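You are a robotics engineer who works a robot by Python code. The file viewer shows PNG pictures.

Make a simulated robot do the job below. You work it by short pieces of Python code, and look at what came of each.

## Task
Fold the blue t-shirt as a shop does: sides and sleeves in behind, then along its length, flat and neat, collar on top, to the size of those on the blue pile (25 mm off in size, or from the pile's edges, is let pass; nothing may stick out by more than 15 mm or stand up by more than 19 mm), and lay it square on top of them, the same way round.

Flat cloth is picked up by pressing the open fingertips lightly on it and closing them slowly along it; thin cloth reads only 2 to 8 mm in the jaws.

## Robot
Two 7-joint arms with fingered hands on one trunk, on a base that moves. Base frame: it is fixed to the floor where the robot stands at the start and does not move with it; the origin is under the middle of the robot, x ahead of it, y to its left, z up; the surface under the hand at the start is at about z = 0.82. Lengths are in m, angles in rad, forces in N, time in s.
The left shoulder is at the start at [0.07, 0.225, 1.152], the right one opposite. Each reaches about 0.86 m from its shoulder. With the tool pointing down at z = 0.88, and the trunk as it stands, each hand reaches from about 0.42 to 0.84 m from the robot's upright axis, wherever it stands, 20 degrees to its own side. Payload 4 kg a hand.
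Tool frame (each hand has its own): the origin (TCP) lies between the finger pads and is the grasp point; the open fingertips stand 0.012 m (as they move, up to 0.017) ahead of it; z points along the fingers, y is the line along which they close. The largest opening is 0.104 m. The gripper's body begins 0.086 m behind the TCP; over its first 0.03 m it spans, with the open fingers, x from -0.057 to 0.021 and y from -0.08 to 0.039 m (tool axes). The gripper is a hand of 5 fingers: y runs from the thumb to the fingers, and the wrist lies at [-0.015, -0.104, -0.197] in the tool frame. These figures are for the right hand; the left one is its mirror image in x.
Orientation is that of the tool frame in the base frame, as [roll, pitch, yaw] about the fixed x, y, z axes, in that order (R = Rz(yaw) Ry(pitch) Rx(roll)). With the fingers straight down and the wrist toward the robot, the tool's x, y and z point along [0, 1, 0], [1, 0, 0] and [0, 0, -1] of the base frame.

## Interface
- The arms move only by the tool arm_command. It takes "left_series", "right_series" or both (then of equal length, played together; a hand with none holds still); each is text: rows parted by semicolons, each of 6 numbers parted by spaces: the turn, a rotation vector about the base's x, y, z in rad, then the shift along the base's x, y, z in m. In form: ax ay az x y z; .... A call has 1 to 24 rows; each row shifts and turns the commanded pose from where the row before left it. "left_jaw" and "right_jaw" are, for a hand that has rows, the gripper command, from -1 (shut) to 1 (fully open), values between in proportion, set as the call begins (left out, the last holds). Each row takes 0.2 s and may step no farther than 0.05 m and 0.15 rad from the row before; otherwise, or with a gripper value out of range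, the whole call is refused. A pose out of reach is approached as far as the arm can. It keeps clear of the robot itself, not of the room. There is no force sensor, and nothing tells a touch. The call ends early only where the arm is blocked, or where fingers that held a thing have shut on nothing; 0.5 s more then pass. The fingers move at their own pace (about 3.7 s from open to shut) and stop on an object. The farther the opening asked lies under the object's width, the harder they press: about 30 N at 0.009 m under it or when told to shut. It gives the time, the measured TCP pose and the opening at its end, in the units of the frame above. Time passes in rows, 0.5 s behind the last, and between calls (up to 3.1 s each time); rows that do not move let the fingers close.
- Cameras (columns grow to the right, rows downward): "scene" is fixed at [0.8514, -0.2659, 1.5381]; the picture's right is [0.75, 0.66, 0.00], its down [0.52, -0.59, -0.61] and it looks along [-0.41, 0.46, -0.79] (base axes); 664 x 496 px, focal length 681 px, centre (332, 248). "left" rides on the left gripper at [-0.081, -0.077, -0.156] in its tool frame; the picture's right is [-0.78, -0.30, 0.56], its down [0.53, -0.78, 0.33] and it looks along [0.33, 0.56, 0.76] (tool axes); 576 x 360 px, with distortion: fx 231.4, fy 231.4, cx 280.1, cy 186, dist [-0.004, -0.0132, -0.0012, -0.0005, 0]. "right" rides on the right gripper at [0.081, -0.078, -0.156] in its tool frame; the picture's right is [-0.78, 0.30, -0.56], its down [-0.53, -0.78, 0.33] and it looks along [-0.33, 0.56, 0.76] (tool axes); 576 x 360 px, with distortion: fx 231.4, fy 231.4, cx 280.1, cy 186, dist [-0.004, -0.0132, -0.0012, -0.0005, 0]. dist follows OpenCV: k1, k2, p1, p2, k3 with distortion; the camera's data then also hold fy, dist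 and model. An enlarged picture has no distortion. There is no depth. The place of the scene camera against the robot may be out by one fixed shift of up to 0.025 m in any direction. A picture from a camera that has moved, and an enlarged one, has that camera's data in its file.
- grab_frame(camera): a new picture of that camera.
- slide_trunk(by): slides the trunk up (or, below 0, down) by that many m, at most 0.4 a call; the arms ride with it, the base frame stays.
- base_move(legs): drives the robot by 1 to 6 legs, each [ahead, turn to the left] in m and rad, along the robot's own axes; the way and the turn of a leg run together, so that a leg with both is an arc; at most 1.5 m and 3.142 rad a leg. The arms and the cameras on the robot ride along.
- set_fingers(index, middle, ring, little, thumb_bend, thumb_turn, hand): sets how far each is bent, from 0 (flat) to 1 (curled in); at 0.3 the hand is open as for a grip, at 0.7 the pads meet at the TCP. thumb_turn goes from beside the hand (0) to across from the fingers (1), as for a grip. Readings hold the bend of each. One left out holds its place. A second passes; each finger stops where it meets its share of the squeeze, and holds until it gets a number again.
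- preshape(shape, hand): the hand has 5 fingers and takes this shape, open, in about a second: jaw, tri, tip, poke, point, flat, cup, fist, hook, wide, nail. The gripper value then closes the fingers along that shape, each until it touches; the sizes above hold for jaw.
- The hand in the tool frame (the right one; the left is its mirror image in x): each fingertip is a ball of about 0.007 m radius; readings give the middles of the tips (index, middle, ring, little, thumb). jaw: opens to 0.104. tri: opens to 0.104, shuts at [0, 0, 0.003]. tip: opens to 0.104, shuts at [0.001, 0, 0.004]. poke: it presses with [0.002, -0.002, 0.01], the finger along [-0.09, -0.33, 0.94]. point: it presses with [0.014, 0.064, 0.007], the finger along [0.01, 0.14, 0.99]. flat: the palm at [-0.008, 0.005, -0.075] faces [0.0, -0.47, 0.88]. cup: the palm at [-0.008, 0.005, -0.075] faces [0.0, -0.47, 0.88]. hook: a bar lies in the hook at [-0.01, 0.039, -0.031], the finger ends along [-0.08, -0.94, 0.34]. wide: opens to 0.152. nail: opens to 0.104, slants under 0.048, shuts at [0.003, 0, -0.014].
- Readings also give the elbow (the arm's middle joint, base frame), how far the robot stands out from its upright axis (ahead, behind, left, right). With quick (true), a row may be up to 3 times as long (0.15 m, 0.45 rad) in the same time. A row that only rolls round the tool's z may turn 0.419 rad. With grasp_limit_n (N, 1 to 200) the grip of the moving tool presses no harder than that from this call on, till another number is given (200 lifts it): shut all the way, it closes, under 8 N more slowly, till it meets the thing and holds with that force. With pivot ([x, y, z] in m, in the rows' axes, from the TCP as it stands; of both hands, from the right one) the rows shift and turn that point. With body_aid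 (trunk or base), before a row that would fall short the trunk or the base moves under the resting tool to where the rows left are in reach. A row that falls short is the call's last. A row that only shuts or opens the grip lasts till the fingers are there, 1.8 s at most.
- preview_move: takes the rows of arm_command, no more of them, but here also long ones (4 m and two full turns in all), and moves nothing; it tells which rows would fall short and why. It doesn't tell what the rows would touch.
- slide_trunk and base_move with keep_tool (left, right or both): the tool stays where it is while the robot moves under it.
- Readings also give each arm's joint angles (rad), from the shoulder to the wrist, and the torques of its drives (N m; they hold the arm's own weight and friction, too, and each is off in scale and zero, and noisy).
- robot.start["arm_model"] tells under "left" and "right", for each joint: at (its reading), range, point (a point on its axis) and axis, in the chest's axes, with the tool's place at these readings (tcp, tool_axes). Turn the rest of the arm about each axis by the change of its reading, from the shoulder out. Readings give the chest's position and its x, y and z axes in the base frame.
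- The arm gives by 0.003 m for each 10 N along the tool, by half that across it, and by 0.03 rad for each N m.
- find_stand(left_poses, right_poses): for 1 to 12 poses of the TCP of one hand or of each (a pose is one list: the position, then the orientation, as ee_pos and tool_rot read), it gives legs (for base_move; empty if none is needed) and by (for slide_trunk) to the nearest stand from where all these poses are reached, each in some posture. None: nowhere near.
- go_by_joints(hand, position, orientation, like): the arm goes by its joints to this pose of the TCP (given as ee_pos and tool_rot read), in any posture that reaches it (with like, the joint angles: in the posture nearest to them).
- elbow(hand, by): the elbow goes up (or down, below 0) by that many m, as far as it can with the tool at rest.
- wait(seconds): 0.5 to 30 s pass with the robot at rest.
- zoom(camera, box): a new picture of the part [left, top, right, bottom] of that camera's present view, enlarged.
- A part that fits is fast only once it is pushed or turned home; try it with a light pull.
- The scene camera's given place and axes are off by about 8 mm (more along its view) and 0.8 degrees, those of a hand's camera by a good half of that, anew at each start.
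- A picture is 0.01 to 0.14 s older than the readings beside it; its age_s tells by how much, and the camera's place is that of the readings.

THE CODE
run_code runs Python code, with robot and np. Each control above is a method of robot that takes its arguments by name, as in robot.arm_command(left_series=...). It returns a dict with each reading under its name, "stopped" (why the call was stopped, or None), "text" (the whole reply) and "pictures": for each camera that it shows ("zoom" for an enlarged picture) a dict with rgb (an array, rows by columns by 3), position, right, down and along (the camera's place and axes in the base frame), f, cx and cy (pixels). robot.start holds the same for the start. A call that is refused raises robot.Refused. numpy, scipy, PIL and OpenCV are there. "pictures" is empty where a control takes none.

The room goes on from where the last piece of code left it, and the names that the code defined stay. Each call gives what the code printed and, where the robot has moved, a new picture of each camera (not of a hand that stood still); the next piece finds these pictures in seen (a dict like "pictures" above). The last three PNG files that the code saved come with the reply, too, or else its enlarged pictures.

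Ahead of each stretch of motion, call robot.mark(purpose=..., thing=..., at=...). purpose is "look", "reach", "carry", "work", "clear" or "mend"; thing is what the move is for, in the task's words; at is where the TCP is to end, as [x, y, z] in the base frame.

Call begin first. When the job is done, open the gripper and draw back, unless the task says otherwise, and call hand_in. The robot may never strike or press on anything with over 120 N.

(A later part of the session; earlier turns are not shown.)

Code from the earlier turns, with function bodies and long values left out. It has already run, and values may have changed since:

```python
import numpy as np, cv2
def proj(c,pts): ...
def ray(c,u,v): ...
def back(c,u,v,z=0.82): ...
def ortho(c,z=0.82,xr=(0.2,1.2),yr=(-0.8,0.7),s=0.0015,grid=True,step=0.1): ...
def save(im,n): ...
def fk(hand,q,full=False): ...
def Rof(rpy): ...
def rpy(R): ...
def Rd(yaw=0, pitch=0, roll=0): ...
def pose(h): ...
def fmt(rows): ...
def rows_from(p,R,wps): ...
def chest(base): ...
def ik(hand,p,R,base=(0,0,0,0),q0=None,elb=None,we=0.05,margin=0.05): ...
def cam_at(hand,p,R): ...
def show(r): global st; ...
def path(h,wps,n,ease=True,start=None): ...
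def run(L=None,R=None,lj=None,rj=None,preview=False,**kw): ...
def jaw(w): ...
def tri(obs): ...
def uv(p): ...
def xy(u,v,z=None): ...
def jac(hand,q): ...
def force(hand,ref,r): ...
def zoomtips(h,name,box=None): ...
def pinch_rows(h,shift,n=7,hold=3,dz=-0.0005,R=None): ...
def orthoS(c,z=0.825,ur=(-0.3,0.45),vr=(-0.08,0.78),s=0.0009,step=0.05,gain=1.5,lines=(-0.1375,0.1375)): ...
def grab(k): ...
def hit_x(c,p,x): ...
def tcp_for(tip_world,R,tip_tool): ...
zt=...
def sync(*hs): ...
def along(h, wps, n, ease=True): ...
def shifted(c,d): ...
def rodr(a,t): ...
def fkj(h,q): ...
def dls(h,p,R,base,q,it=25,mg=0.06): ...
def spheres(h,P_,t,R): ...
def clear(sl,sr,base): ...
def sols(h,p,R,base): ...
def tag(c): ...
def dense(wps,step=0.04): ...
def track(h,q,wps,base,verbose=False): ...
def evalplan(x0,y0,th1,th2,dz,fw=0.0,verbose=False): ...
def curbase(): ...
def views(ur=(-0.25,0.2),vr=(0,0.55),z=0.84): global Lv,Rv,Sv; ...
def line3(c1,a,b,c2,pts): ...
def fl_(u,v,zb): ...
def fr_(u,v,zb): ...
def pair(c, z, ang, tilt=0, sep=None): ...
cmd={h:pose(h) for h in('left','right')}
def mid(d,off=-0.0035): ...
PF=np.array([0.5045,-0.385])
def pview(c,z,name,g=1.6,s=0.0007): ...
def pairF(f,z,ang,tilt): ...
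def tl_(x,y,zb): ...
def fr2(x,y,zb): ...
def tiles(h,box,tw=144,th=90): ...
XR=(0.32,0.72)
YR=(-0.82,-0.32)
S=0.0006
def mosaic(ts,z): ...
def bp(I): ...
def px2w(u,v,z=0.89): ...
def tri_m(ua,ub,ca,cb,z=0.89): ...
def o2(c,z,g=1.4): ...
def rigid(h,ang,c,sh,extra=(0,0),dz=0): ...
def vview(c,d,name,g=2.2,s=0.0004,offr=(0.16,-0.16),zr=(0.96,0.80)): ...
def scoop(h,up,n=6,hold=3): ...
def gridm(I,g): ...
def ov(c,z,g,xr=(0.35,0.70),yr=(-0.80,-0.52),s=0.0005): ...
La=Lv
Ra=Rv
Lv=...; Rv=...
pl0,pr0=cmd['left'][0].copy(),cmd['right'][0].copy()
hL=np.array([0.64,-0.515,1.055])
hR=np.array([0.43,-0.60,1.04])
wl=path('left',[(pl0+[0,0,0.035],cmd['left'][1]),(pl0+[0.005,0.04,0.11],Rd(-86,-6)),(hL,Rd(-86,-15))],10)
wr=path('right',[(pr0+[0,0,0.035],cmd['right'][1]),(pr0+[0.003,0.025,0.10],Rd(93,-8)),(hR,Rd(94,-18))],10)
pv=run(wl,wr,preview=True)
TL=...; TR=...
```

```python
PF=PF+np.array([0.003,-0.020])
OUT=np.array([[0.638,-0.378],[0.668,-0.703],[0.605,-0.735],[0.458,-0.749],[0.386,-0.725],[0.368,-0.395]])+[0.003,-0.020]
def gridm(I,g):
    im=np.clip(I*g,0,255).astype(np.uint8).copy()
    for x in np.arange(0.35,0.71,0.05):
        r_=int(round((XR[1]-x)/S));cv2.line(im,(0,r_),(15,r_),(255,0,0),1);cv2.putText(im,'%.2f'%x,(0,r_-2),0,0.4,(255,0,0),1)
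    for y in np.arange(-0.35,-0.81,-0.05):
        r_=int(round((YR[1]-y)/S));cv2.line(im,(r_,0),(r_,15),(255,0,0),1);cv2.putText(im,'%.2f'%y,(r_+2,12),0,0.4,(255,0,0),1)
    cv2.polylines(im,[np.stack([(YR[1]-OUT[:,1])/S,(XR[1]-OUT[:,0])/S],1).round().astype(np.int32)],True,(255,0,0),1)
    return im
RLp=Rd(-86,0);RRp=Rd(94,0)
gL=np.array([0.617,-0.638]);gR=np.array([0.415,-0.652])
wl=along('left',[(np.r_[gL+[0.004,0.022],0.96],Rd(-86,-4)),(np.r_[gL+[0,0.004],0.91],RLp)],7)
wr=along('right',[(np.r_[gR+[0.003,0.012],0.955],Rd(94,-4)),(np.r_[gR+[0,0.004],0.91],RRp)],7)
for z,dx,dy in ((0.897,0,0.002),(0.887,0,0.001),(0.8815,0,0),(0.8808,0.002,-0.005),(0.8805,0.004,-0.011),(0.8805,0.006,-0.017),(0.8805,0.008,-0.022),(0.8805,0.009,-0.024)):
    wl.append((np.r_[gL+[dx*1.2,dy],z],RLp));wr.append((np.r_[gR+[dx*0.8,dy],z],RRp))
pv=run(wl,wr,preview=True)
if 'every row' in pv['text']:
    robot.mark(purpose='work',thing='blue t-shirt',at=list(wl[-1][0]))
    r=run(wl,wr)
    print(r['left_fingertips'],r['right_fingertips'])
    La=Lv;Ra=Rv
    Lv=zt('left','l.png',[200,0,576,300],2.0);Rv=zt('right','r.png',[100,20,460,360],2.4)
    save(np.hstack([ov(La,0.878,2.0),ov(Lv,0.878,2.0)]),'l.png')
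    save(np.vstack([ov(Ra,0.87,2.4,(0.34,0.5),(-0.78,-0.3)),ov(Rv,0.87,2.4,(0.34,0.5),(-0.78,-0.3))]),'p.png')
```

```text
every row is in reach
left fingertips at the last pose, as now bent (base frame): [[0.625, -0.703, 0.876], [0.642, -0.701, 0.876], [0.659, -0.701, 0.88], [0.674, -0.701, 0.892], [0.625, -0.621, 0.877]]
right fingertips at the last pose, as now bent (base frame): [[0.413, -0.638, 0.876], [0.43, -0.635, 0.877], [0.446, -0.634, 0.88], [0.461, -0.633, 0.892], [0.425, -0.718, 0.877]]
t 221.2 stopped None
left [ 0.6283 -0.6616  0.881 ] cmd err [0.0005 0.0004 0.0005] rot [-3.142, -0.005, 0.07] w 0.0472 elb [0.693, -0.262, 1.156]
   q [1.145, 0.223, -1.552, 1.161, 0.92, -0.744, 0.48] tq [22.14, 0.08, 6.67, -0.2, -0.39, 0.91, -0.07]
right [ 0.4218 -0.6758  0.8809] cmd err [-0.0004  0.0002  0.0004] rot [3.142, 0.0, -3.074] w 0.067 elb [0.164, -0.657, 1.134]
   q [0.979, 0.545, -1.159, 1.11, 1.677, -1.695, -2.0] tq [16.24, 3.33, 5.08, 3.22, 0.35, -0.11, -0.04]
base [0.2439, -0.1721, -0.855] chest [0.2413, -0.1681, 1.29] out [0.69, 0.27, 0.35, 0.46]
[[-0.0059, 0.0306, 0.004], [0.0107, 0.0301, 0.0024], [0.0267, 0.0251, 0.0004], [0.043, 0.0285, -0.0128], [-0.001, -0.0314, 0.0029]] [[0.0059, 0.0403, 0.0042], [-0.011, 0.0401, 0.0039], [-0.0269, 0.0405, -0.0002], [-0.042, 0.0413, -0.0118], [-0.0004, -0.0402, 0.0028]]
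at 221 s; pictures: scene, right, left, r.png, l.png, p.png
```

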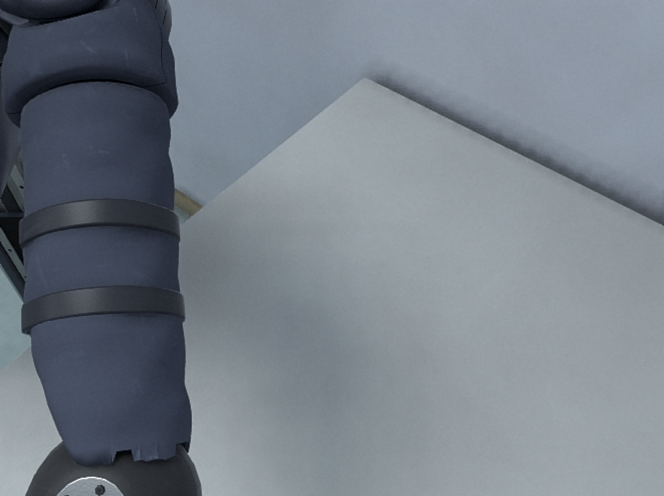

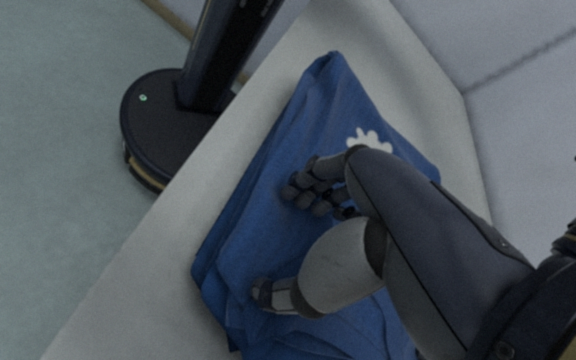

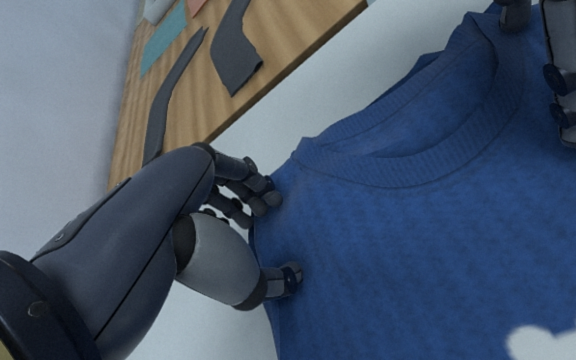

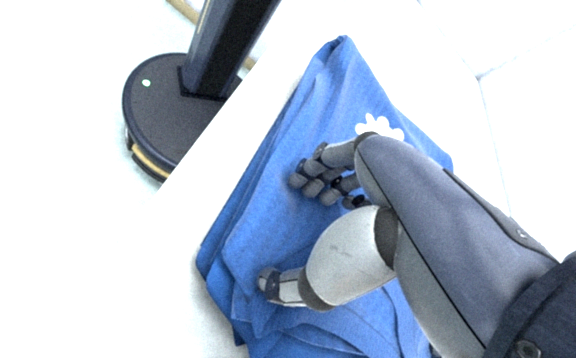

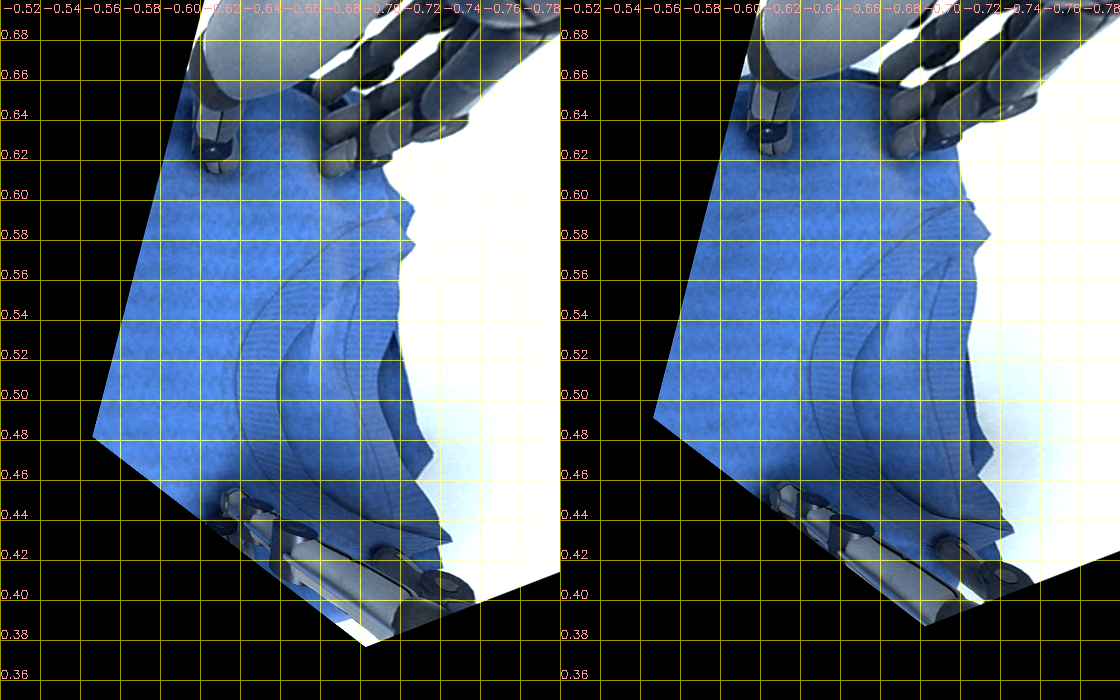

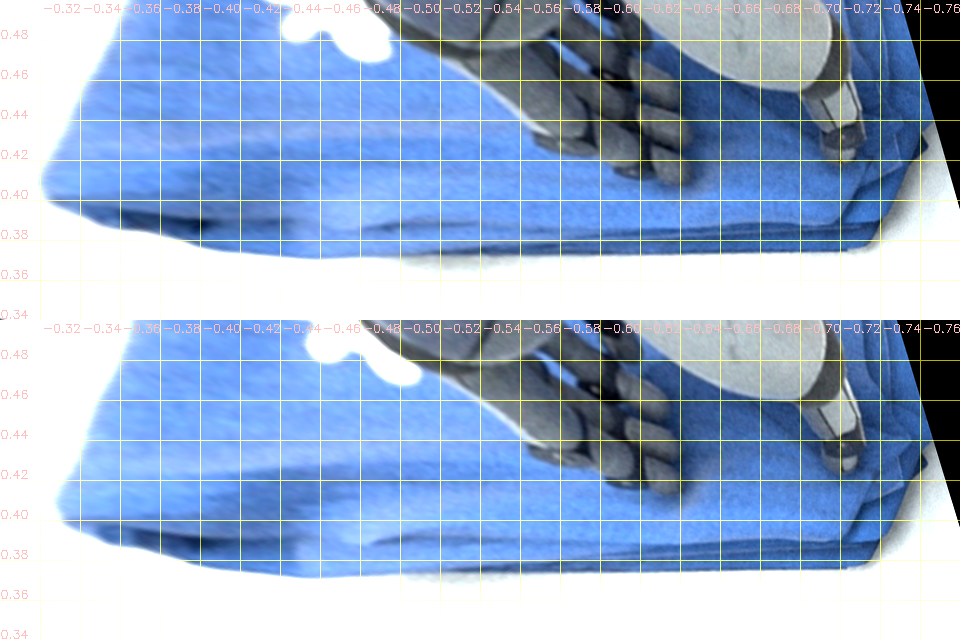

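```python
pl0,pr0=cmd['left'][0].copy(),cmd['right'][0].copy()
wl=path('left',[(pl0+[0.002,-0.016,0.0],RLp)],5)
wr=path('right',[(pr0+[0.002,-0.016,-0.0005],RRp)],5)
pv=run(wl,wr,preview=True)
if 'every row' in pv['text']:
    robot.mark(purpose='work',thing='blue t-shirt',at=list(wl[-1][0]))
    r=run(wl,wr)
    print(r['left_fingertips'],r['right_fingertips'])
    La=Lv;Ra=Rv
    Lv=zt('left','l.png',[200,0,576,300],2.0);Rv=zt('right','r.png',[100,20,460,360],2.4)
    save(np.hstack([ov(La,0.878,2.0),ov(Lv,0.878,2.0)]),'l.png')
    save(np.vstack([ov(Ra,0.87,2.4,(0.34,0.5),(-0.78,-0.3)),ov(Rv,0.87,2.4,(0.34,0.5),(-0.78,-0.3))]),'p.png')
```

```text
every row is in reach
left fingertips at the last pose, as now bent (base frame): [[0.626, -0.709, 0.876], [0.643, -0.707, 0.877], [0.659, -0.701, 0.88], [0.675, -0.703, 0.892], [0.628, -0.646, 0.877]]
right fingertips at the last pose, as now bent (base frame): [[0.415, -0.654, 0.876], [0.432, -0.652, 0.876], [0.448, -0.65, 0.88], [0.463, -0.649, 0.892], [0.427, -0.734, 0.877]]
t 222.8 stopped None
left [ 0.6304 -0.6774  0.8807] cmd err [0.0006 0.0006 0.0002] rot [-3.142, -0.005, 0.07] w 0.0472 elb [0.682, -0.276, 1.157]
   q [1.15, 0.169, -1.543, 1.065, 0.965, -0.728, 0.419] tq [23.49, 0.29, 6.43, 0.15, -0.48, 1.05, 0.03]
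right [ 0.4241 -0.6923  0.8805] cmd err [-0.0001 -0.0003  0.0005] rot [3.142, 0.0, -3.074] w 0.0677 elb [0.175, -0.657, 1.138]
   q [1.002, 0.517, -1.157, 1.018, 1.67, -1.714, -2.059] tq [16.2, 3.41, 4.74, 3.09, 0.23, -0.22, -0.04]
base [0.2439, -0.1722, -0.855] chest [0.2414, -0.1681, 1.29] out [0.71, 0.27, 0.33, 0.45]
[[-0.0059, 0.0306, 0.004], [0.0107, 0.0301, 0.0024], [0.0267, 0.0251, 0.0004], [0.0432, 0.0266, -0.0119], [0.0001, -0.0325, 0.003]] [[0.0064, 0.0391, 0.0048], [-0.0097, 0.0394, 0.0044], [-0.0269, 0.0405, -0.0002], [-0.042, 0.0413, -0.0118], [-0.0004, -0.0402, 0.0028]]
at 223 s; pictures: scene, right, left, r.png, l.png, p.png
```

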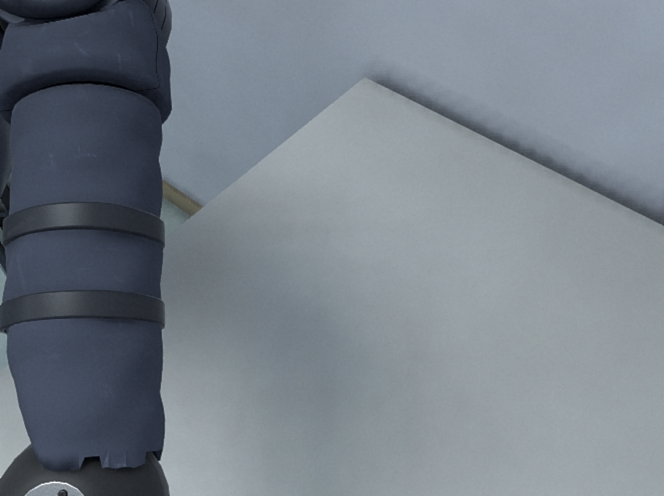

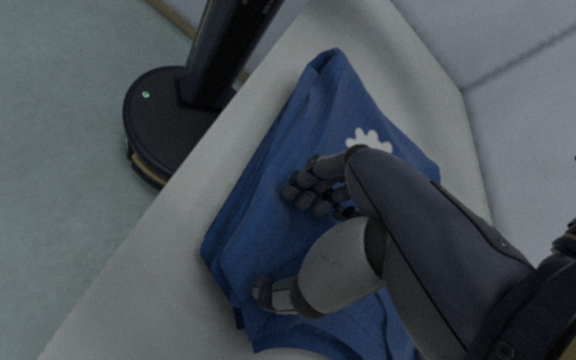

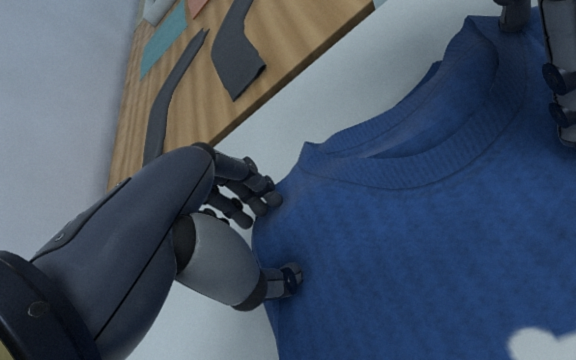

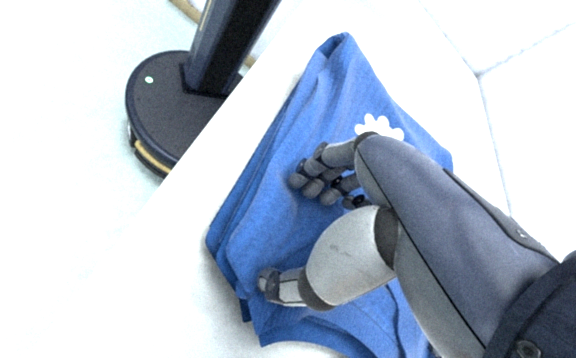

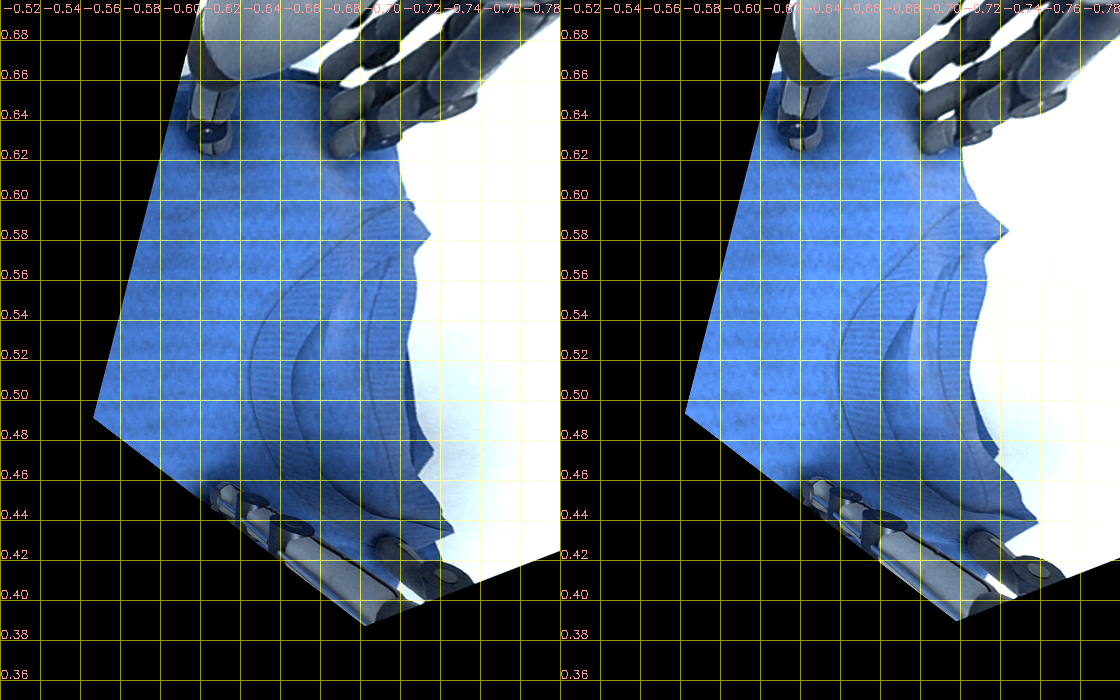

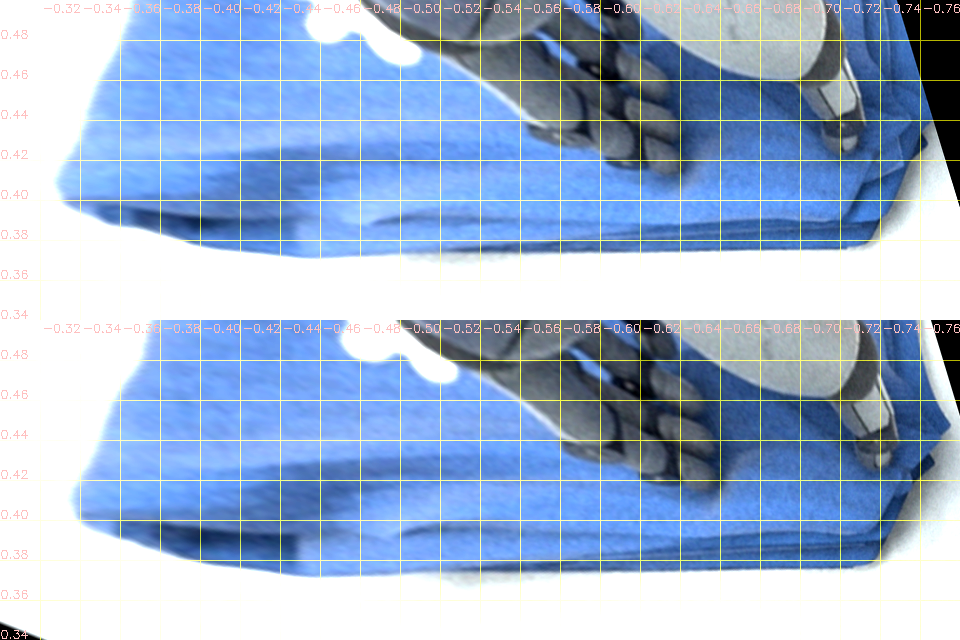

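```python
pl0,pr0=cmd['left'][0].copy(),cmd['right'][0].copy()
hL=np.array([0.628,-0.485,1.04]);hR=np.array([0.415,-0.555,1.03])
wl=path('left',[(pl0+[0,0,0.035],cmd['left'][1]),(pl0+[0.0,0.05,0.11],Rd(-86,-6)),(hL,Rd(-86,-15))],11)
wr=path('right',[(pr0+[0,0,0.035],cmd['right'][1]),(pr0+[0.0,0.04,0.10],Rd(94,-10)),(hR,Rd(94,-24))],11)
pv=run(wl,wr,preview=True)
if 'every row' in pv['text']:
    robot.mark(purpose='reach',thing='blue t-shirt',at=list(hL))
    r=run(wl,wr)
    TL=tiles('left',[260,0,576,340]);TR=tiles('right',[110,60,390,360])
    A,X,Y=mosaic(TL,0.88);B,_,_=mosaic(TR,0.88)
    save(gridm(A,2.0),'l.png');save(gridm(B,2.5),'r.png');print(TL[0]['position'],TR[0]['position'])
```

```text
every row is in reach
left fingertips at the last pose, as now bent (base frame): [[0.624, -0.514, 1.028], [0.641, -0.513, 1.029], [0.657, -0.508, 1.033], [0.673, -0.512, 1.045], [0.626, -0.453, 1.046]]
right fingertips at the last pose, as now bent (base frame): [[0.406, -0.522, 1.01], [0.423, -0.52, 1.01], [0.439, -0.517, 1.013], [0.454, -0.511, 1.024], [0.417, -0.595, 1.044]]
t 226.6 stopped None
left [ 0.6286 -0.4857  1.0394] cmd err [ 0.0006 -0.0007 -0.0006] rot [-2.883, -0.003, 0.074] w 0.0644 elb [0.775, -0.155, 1.253]
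   q [1.429, 0.658, -1.501, 1.901, 1.234, -1.272, 0.623] tq [19.4, 0.71, 8.05, -1.27, -0.22, 0.45, -0.04]
right [ 0.4153 -0.5566  1.0297] cmd err [ 0.0003 -0.0016 -0.0003] rot [-2.721, 0.005, -3.073] w 0.0667 elb [0.149, -0.68, 1.18]
   q [1.133, 0.637, -1.178, 2.028, 1.515, -1.735, -1.161] tq [13.29, 1.44, 6.19, 1.93, 0.38, 0.09, -0.09]
base [0.2439, -0.1722, -0.855] chest [0.2417, -0.1692, 1.2899] out [0.57, 0.27, 0.48, 0.48]
[ 0.5447 -0.4565  1.2097] [ 0.3339 -0.5696  1.2043]
at 227 s; pictures: scene, right, left, l.png, r.png
```

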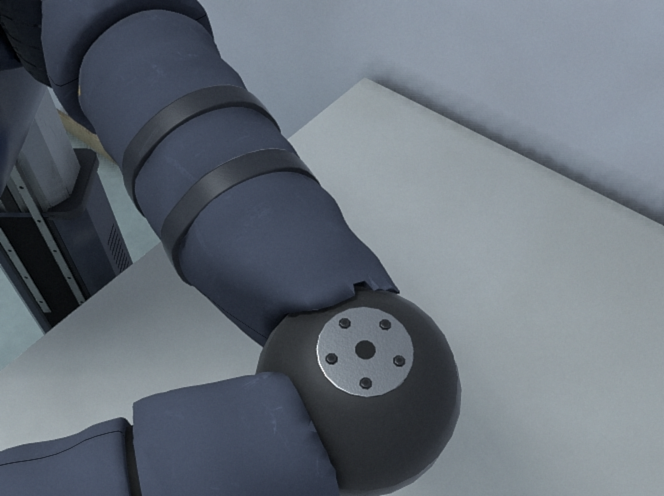

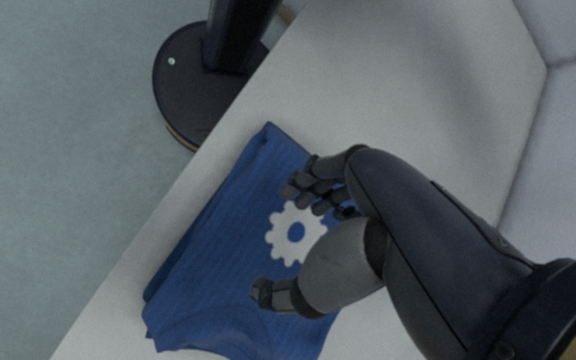

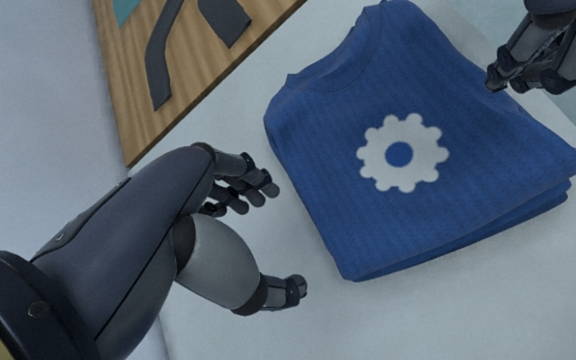

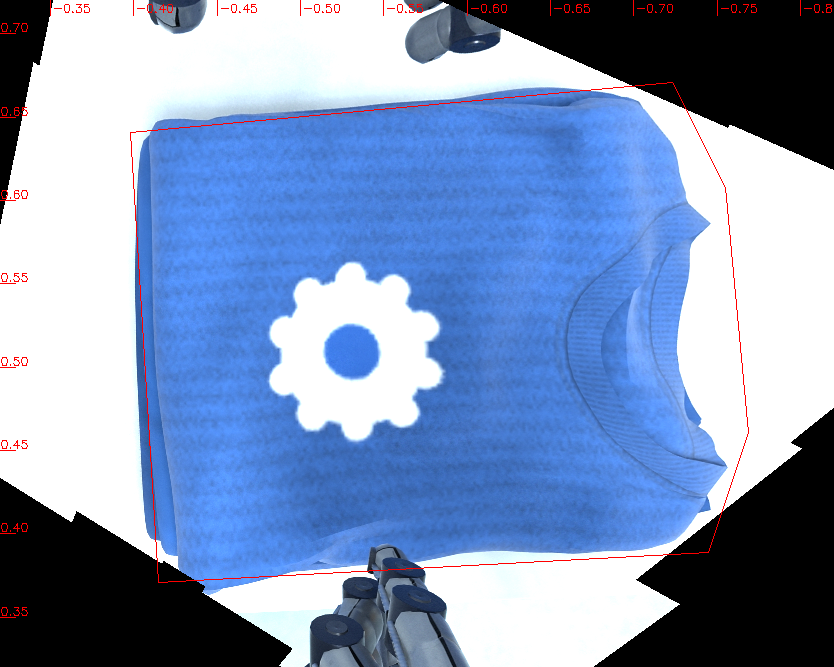

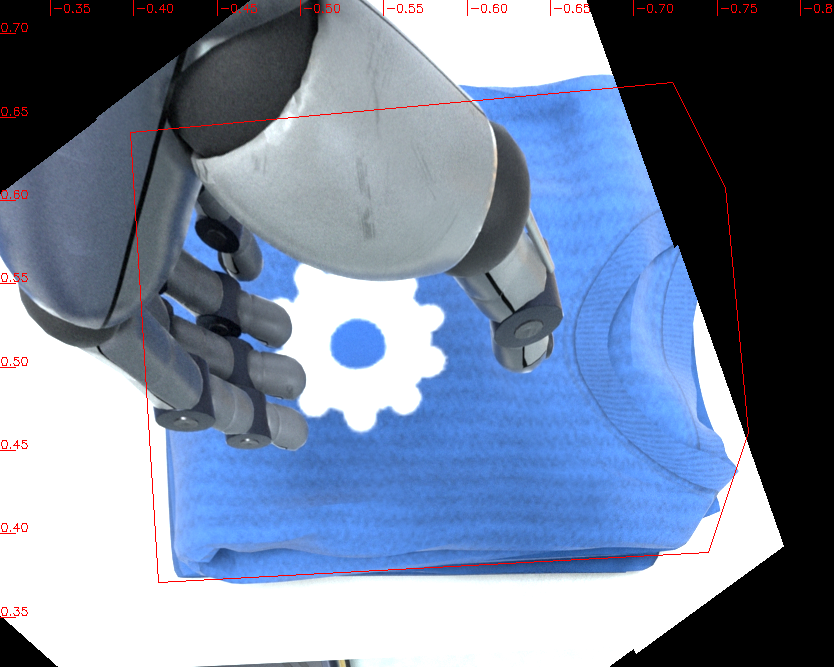

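```python
gL=np.array([0.600,-0.406]);gR=np.array([0.397,-0.466])
RLp=Rd(-87,0);RRp=Rd(96,0)
wl=along('left',[(np.r_[gL+[0.006,-0.015],0.97],Rd(-87,-4)),(np.r_[gL,0.925],RLp)],7)
wr=along('right',[(np.r_[gR+[0.004,-0.018],0.97],Rd(96,-6)),(np.r_[gR,0.925],RRp)],7)
for z in (0.91,0.897,0.887,0.882,0.8795,0.8795,0.8795):
    wl.append((np.r_[gL,z],RLp));wr.append((np.r_[gR,z-0.0005],RRp))
pv=run(wl,wr,preview=True)
if 'every row' in pv['text']:
    robot.mark(purpose='work',thing='blue t-shirt',at=list(wr[-1][0]))
    r=run(wl,wr,jaw(0.03),jaw(0.03))
    print(r['left_fingertips'],r['right_fingertips'])
    Lv=zt('left','l.png',[200,0,576,330],2.0);Rv=zt('right','r.png',[150,100,400,360],2.4)
```

```text
every row is in reach
left fingertips at the last pose, as now bent (base frame): [[0.596, -0.447, 0.876], [0.613, -0.446, 0.877], [0.63, -0.445, 0.879], [0.644, -0.446, 0.892], [0.598, -0.365, 0.877]]
right fingertips at the last pose, as now bent (base frame): [[0.387, -0.428, 0.875], [0.404, -0.426, 0.875], [0.419, -0.423, 0.879], [0.434, -0.422, 0.891], [0.401, -0.508, 0.876]]
t 229.8 stopped None
left [ 0.6003 -0.4064  0.8801] cmd err [ 0.0003 -0.0004  0.0006] rot [3.14, 0.0, 0.052] w 0.0304 elb [0.761, -0.045, 1.165]
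   q [0.962, 0.909, -1.637, 2.121, 0.449, -0.843, 0.885] tq [11.52, 3.54, 4.86, 1.85, -0.25, 0.43, -0.02]
right [ 0.3976 -0.467   0.8809] cmd err [ 0.0006 -0.001   0.0019] rot [-3.138, 0.003, -3.04] w 0.0297 elb [0.12, -0.637, 1.096]
   q [0.782, 0.614, -1.26, 1.834, 1.555, -1.452, -1.447] tq [10.54, 2.43, 3.84, 3.59, 0.35, 0.08, -0.13]
base [0.2439, -0.1722, -0.855] chest [0.2413, -0.1684, 1.2908] out [0.48, 0.27, 0.54, 0.47]
[[-0.0058, 0.0217, 0.0043], [0.0107, 0.0218, 0.0035], [0.0274, 0.0221, 0.0002], [0.0423, 0.0243, -0.0125], [0.0006, -0.0248, 0.0034]] [[0.0057, 0.0221, 0.0039], [-0.0111, 0.021, 0.0042], [-0.0278, 0.0224, -0.0014], [-0.0429, 0.0252, -0.0122], [-0.0003, -0.0232, 0.0028]]
at 230 s; pictures: scene, right, left, l.png, r.png
```

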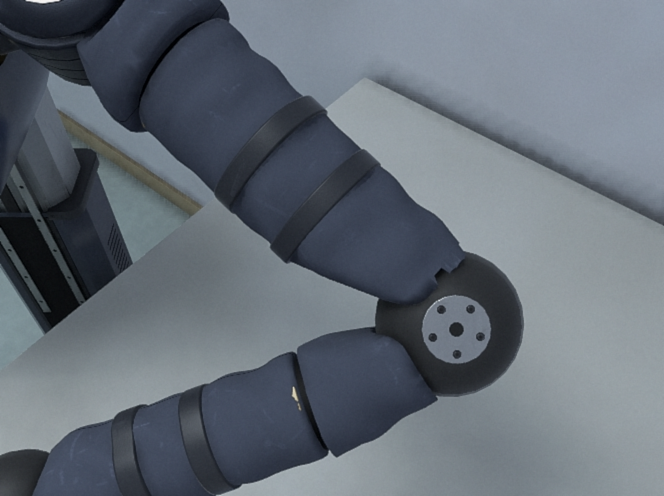

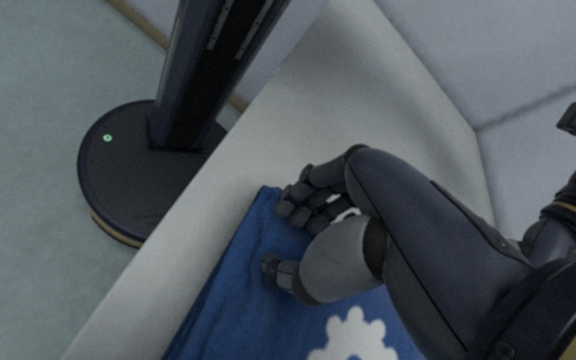

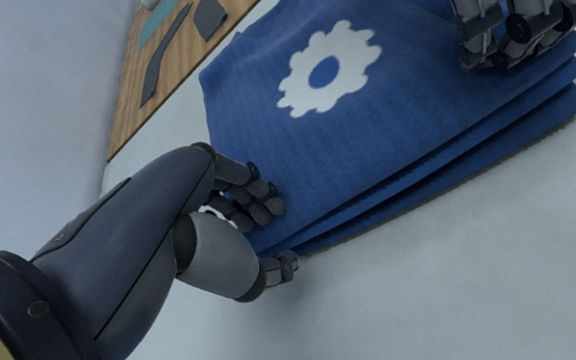

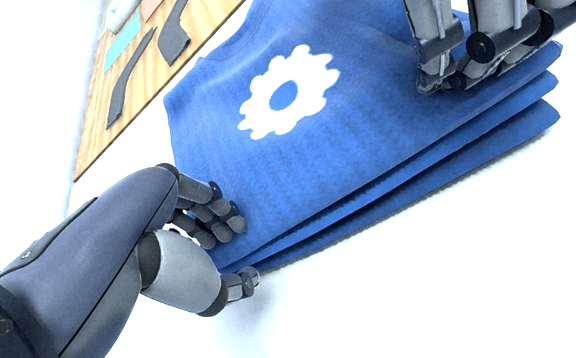

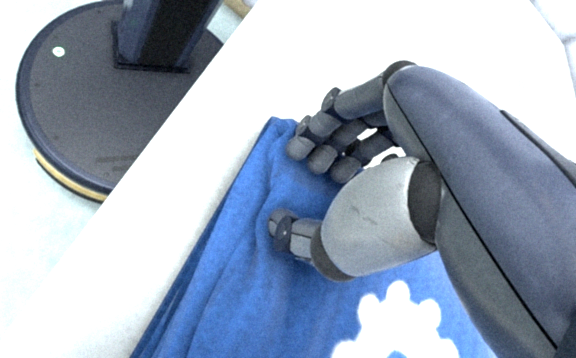

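```python
pl0,pr0=cmd['left'][0].copy(),cmd['right'][0].copy()
wl=path('left',[(pl0+[0,0,0.03],RLp),(pl0+[-0.005,0.005,0.055],Rd(-87,8))],5)
wr=path('right',[(pr0+[0,0,0.03],RRp),(pr0+[0,-0.01,0.075],RRp)],5)
pv=run(wl,wr,preview=True)
if 'every row' in pv['text']:
    robot.mark(purpose='clear',thing='blue t-shirt',at=list(wr[-1][0]))
    r=run(wl,wr)
    Lv=zt('left','l.png',[230,20,576,310],2.0);Rv=zt('right','r.png',[170,130,380,330],2.4)
    save(np.vstack([vview(Lv,0.0,None,zr=(0.95,0.81)),vview(Lv,0.02,None,zr=(0.95,0.81))]),'p.png');print(Lv['position'],Rv['position'])
```

```text
every row is in reach
left fingertips at the last pose, as now bent (base frame): [[0.59, -0.424, 0.934], [0.607, -0.423, 0.934], [0.624, -0.423, 0.938], [0.638, -0.422, 0.95], [0.594, -0.379, 0.928]]
right fingertips at the last pose, as now bent (base frame): [[0.389, -0.456, 0.95], [0.406, -0.454, 0.95], [0.421, -0.451, 0.954], [0.436, -0.448, 0.966], [0.399, -0.5, 0.951]]
t 231.4 stopped None
left [ 0.5956 -0.4012  0.9348] cmd err [ 0.0006 -0.0002  0.0003] rot [3.002, -0.003, 0.053] w 0.0304 elb [0.762, -0.011, 1.179]
   q [0.942, 1.019, -1.564, 2.292, 0.346, -0.838, 0.948] tq [11.49, 3.87, 5.98, 1.67, -0.65, 0.72, 0.02]
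right [ 0.3967 -0.477   0.9542] cmd err [-0.0003 -0.001   0.0002] rot [-3.138, 0.003, -3.04] w 0.03 elb [0.121, -0.654, 1.122]
   q [0.88, 0.649, -1.178, 1.946, 1.674, -1.553, -1.335] tq [12.32, 2.0, 5.57, 3.44, 0.86, 0.0, -0.05]
base [0.2439, -0.1722, -0.855] chest [0.2417, -0.1688, 1.2908] out [0.49, 0.27, 0.56, 0.48]
[ 0.5091 -0.3073  1.0782] [ 0.323  -0.5619  1.1111]
at 231 s; pictures: scene, right, left, l.png, r.png, p.png
```

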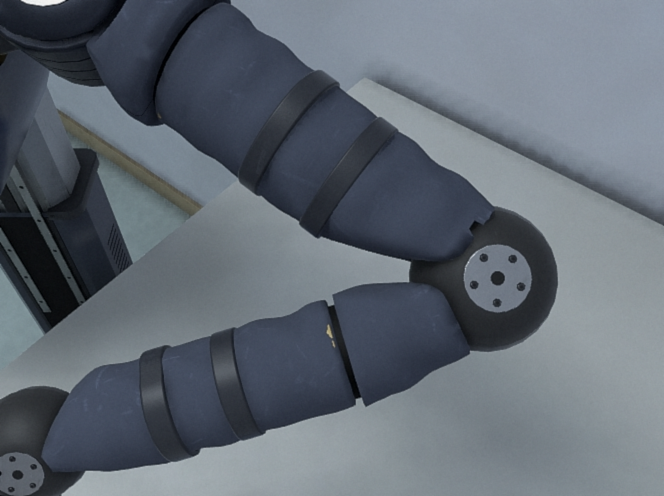

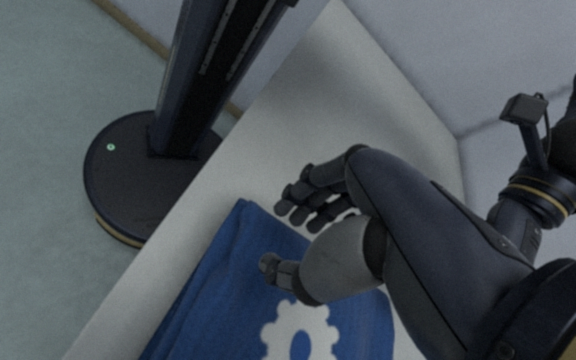

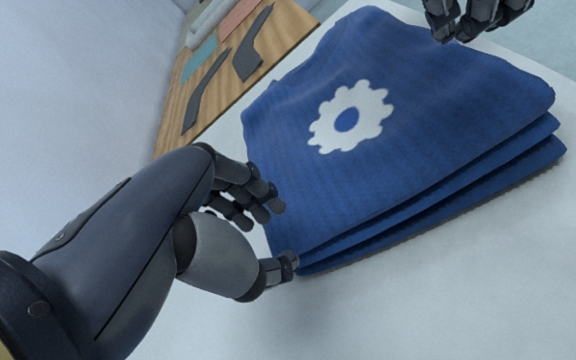

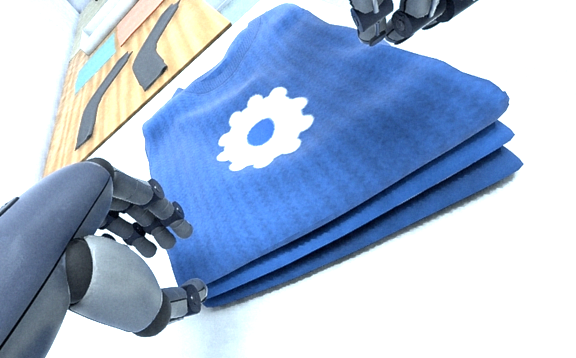

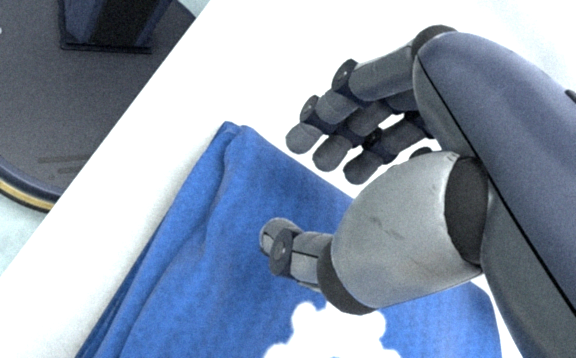

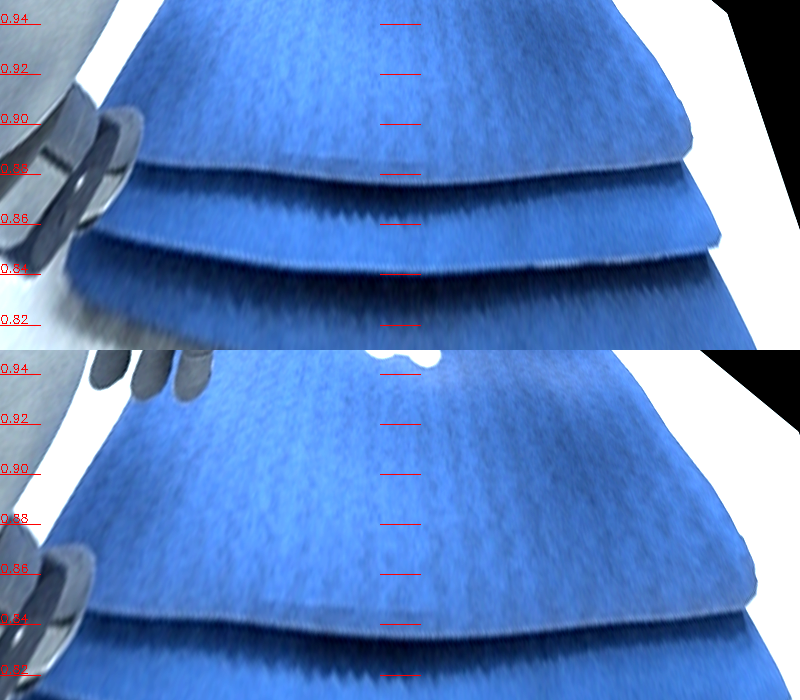

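```python
print(tri([(Lv,(508,100)),(Rv,(240,127))]))
TL2=tiles('left',[232,0,576,285]);TR2=tiles('right',[120,180,410,360])
S0=S
def mos_s(ts,z,s=0.001,off=(0,0)):
    xs=np.arange(XR[1],XR[0],-s)+off[0];ys=np.arange(YR[1],YR[0],-s)+off[1]
    X,Y=np.meshgrid(xs,ys,indexing='ij');P=np.stack([X,Y,np.full_like(X,z)],-1)
    acc=np.zeros(X.shape+(3,));W=np.zeros(X.shape)
    for c in ts:
        uv=np.nan_to_num(proj(c,P).astype(np.float32),nan=-10);H_,W_=c['rgb'].shape[:2]
        w=np.clip(np.minimum(np.minimum(uv[...,0],W_-1-uv[...,0]),np.minimum(uv[...,1],H_-1-uv[...,1])),0,40)
        if 'sm' not in c: c['sm']=cv2.GaussianBlur(c['rgb'].astype(np.float32),(0,0),1.0)
        acc+=w[...,None]*cv2.remap(c['sm'],uv[...,0],uv[...,1],cv2.INTER_LINEAR);W+=w
    return (acc/np.maximum(W,1e-6)[...,None]).astype(np.float32)
def feat(I):
    g=np.log(I.mean(-1)+5);m=((I[...,2]>1.5*I[...,0])&(I[...,2]>30)).astype(np.float32)
    m=cv2.erode(m,np.ones((3,3)));G=lambda a,s:cv2.GaussianBlur(a,(0,0),s)
    f=G(g*m,0.9)/np.maximum(G(m,0.9),1e-3)-G(g*m,3)/np.maximum(G(m,3),1e-3)
    return np.clip(f,-0.06,0.06)*m,m
def sweep(Ta,Tb,zs=np.arange(0.858,0.922,0.001),win=7,lat=3):
    ca=np.array(Ta[0]['position']);cb=np.array(Tb[0]['position']);G=lambda a:cv2.GaussianBlur(a,(0,0),win)
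    vol=[]
    for z in zs:
        fa,ma=feat(mos_s(Ta,z));fb,mb=feat(mos_s(Tb,z))
        sc=[]
        for dx,dy in lat:
            f2=np.roll(fb,(dx,dy),(0,1));m2=np.roll(mb,(dx,dy),(0,1));m=ma*m2
            sc.append(G(fa*f2)/np.sqrt(G(fa*fa*m)*G(f2*f2*m)+1e-12)*(G(m)>0.4)*m)
        vol.append(np.max(sc,0))
    vol=np.array(vol);return zs[vol.argmax(0)],vol.max(0)
def hshow(Hm,Cm,name,th=0.5):
    im=cv2.applyColorMap(np.clip((Hm-0.865)/0.045*255,0,255).astype(np.uint8),cv2.COLORMAP_JET)[...,::-1].copy();im[Cm<th]=40
    im=cv2.resize(im,None,fx=2,fy=2,interpolation=cv2.INTER_NEAREST)
    for i in range(50,370,20):
        for j in range(70,460,25):
            if Cm[i,j]>th: cv2.putText(im,'%d'%round(Hm[i,j]*1000),(2*j-12,2*i+4),0,0.4,(0,0,0),1)
    cv2.polylines(im,[np.stack([(YR[1]-OUT[:,1])/0.0005,(XR[1]-OUT[:,0])/0.0005],1).round().astype(np.int32)],True,(255,255,255),1)
    save(im,name)
import time;t0=time.time()
Hm,Cm=sweep(TL,TL2,zs=np.arange(0.858,0.922,0.0015),lat=[(k,0) for k in range(-3,4)]);hshow(Hm,Cm,'p.png');print(time.time()-t0)
```

```text
(array([ 0.3795, -0.4283,  0.8766]), [array([-7.7,  1.5]), array([-1.2, -4.5])])
12.17231798171997
at 231 s; pictures: p.png
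```

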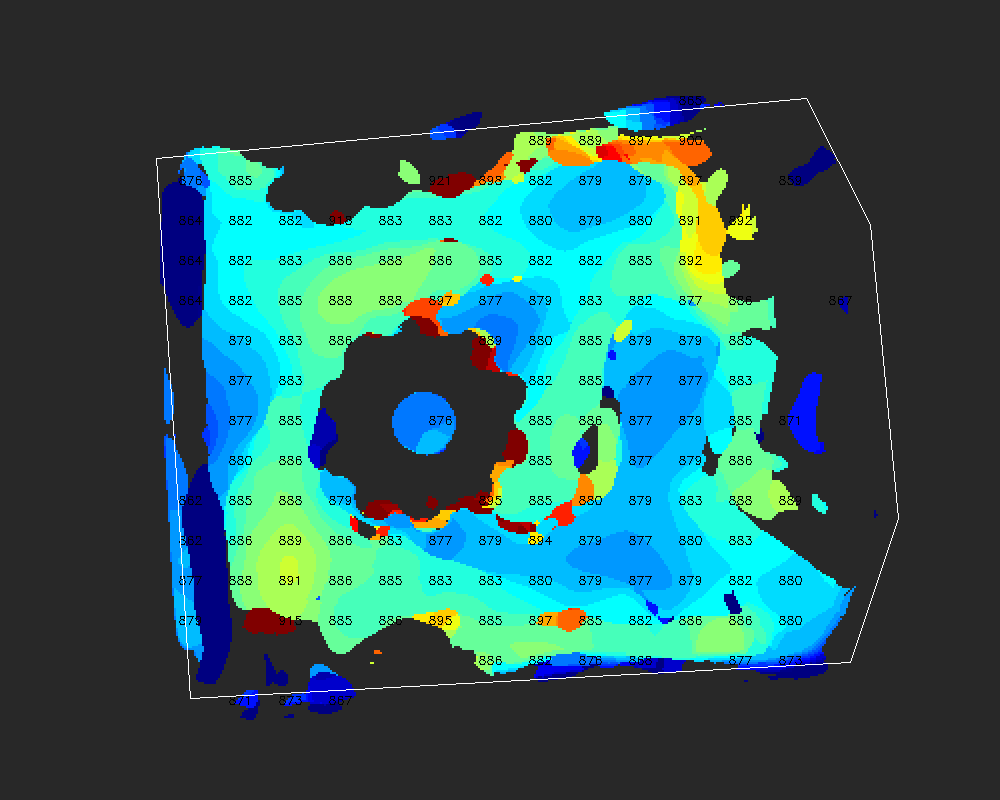

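```python
Hm2,Cm2=sweep(TL2,TR2,zs=np.arange(0.858,0.922,0.0015),lat=[(int(round(k*0.81)),int(round(-k*0.59))) for k in range(-6,7,1)]);hshow(Hm2,Cm2,'p.png',0.45)
L1=zt('left','l.png',[232,50,352,170],2.2)
L2=zt('left','l2.png',[440,30,576,170],2.2)
```

```text
at 231 s; pictures: p.png, l.png, l2.png
```

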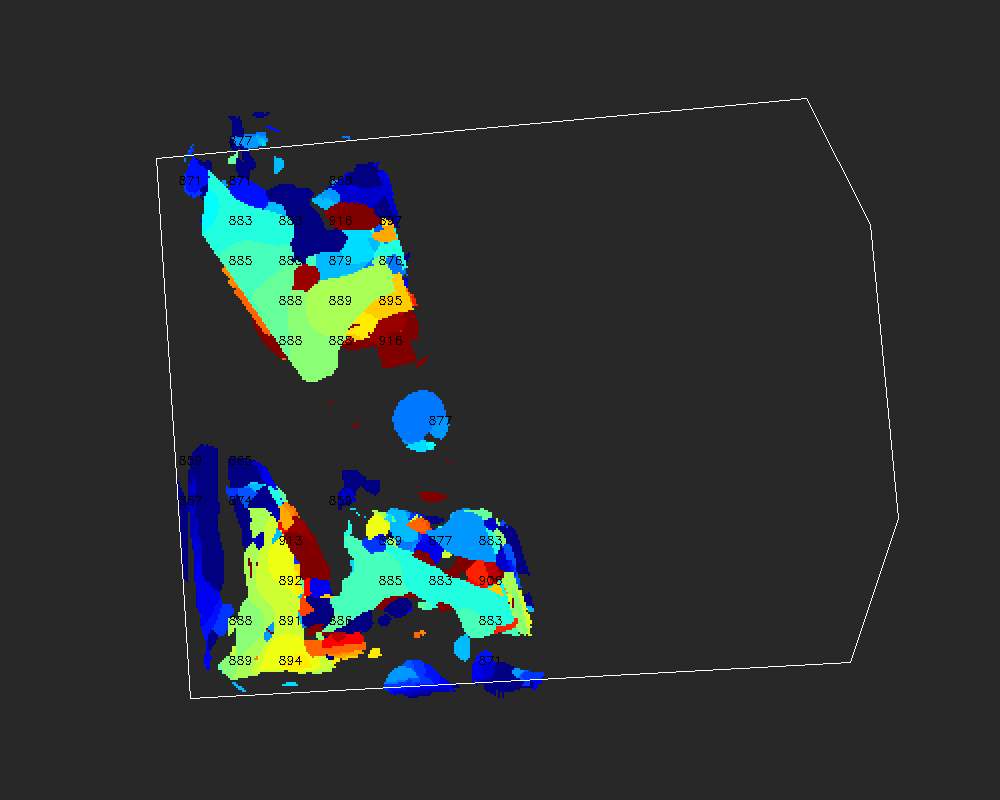

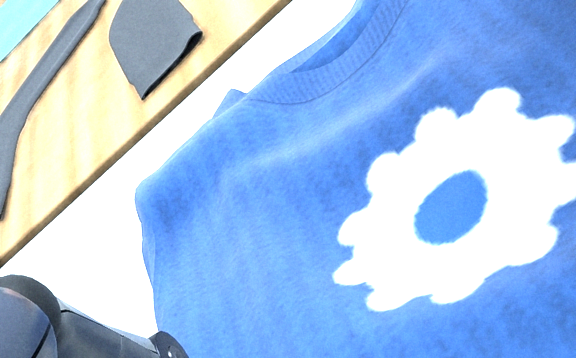

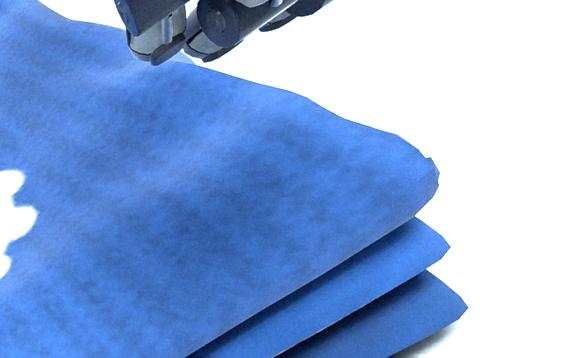

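```python
gL=np.array([0.622,-0.658]);RLp=Rd(-86,0)
hR=np.array([0.425,-0.655,1.045])
wl=path('left',[(np.r_[0.608,-0.53,0.955],Rd(-86,2)),(np.r_[gL+[0,0.012],0.935],RLp),(np.r_[gL,0.915],RLp)],10)
for z in (0.902,0.891,0.883,0.879,0.877,0.877,0.877): wl.append((np.r_[gL,z],RLp))
wr=path('right',[(np.r_[0.40,-0.55,1.01],Rd(95,-8)),(hR,Rd(94,-18))],12);wr+= [wr[-1]]*5
pv=run(wl,wr,preview=True)
if 'every row' in pv['text']:
    robot.mark(purpose='work',thing='blue t-shirt',at=list(wl[-1][0]))
    r=run(wl,wr)
    print(r['left_fingertips'])
    Lv=zt('left','l.png',[200,60,500,330],2.0);Rv=zt('right','r.png',[130,180,400,360],2.4)
```

```text
every row is in reach
left fingertips at the last pose, as now bent (base frame): [[0.618, -0.681, 0.873], [0.635, -0.679, 0.873], [0.652, -0.678, 0.876], [0.666, -0.68, 0.889], [0.621, -0.635, 0.874]]
right fingertips at the last pose, as now bent (base frame): [[0.418, -0.637, 1.034], [0.435, -0.635, 1.034], [0.45, -0.632, 1.038], [0.465, -0.626, 1.049], [0.427, -0.679, 1.049]]
t 235.2 stopped None
left [ 0.6223 -0.6592  0.88  ] cmd err [ 0.0003 -0.0012  0.003 ] rot [3.135, -0.002, 0.066] w 0.031 elb [0.696, -0.2609, 1.159]
   q [1.157, 0.232, -1.587, 1.189, 0.913, -0.726, 0.524] tq [18.61, 0.63, 4.32, -0.66, -0.24, 0.11, -0.09]
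right [ 0.4248 -0.6555  1.045 ] cmd err [-0.0002 -0.0005  0.    ] rot [-2.829, 0.0, -3.068] w 0.03 elb [0.14, -0.687, 1.199]
   q [1.194, 0.677, -1.115, 1.67, 1.639, -1.799, -1.525] tq [15.74, 2.0, 6.3, 2.35, 0.48, -0.09, -0.07]
base [0.2439, -0.1722, -0.855] chest [0.2411, -0.1683, 1.2895] out [0.69, 0.27, 0.35, 0.5]
[[-0.0058, 0.0217, 0.0043], [0.0107, 0.0218, 0.0035], [0.0276, 0.0227, 0.0007], [0.0423, 0.0243, -0.0125], [0.0006, -0.0248, 0.0034]]
at 235 s; pictures: scene, right, left, l.png, r.png
```

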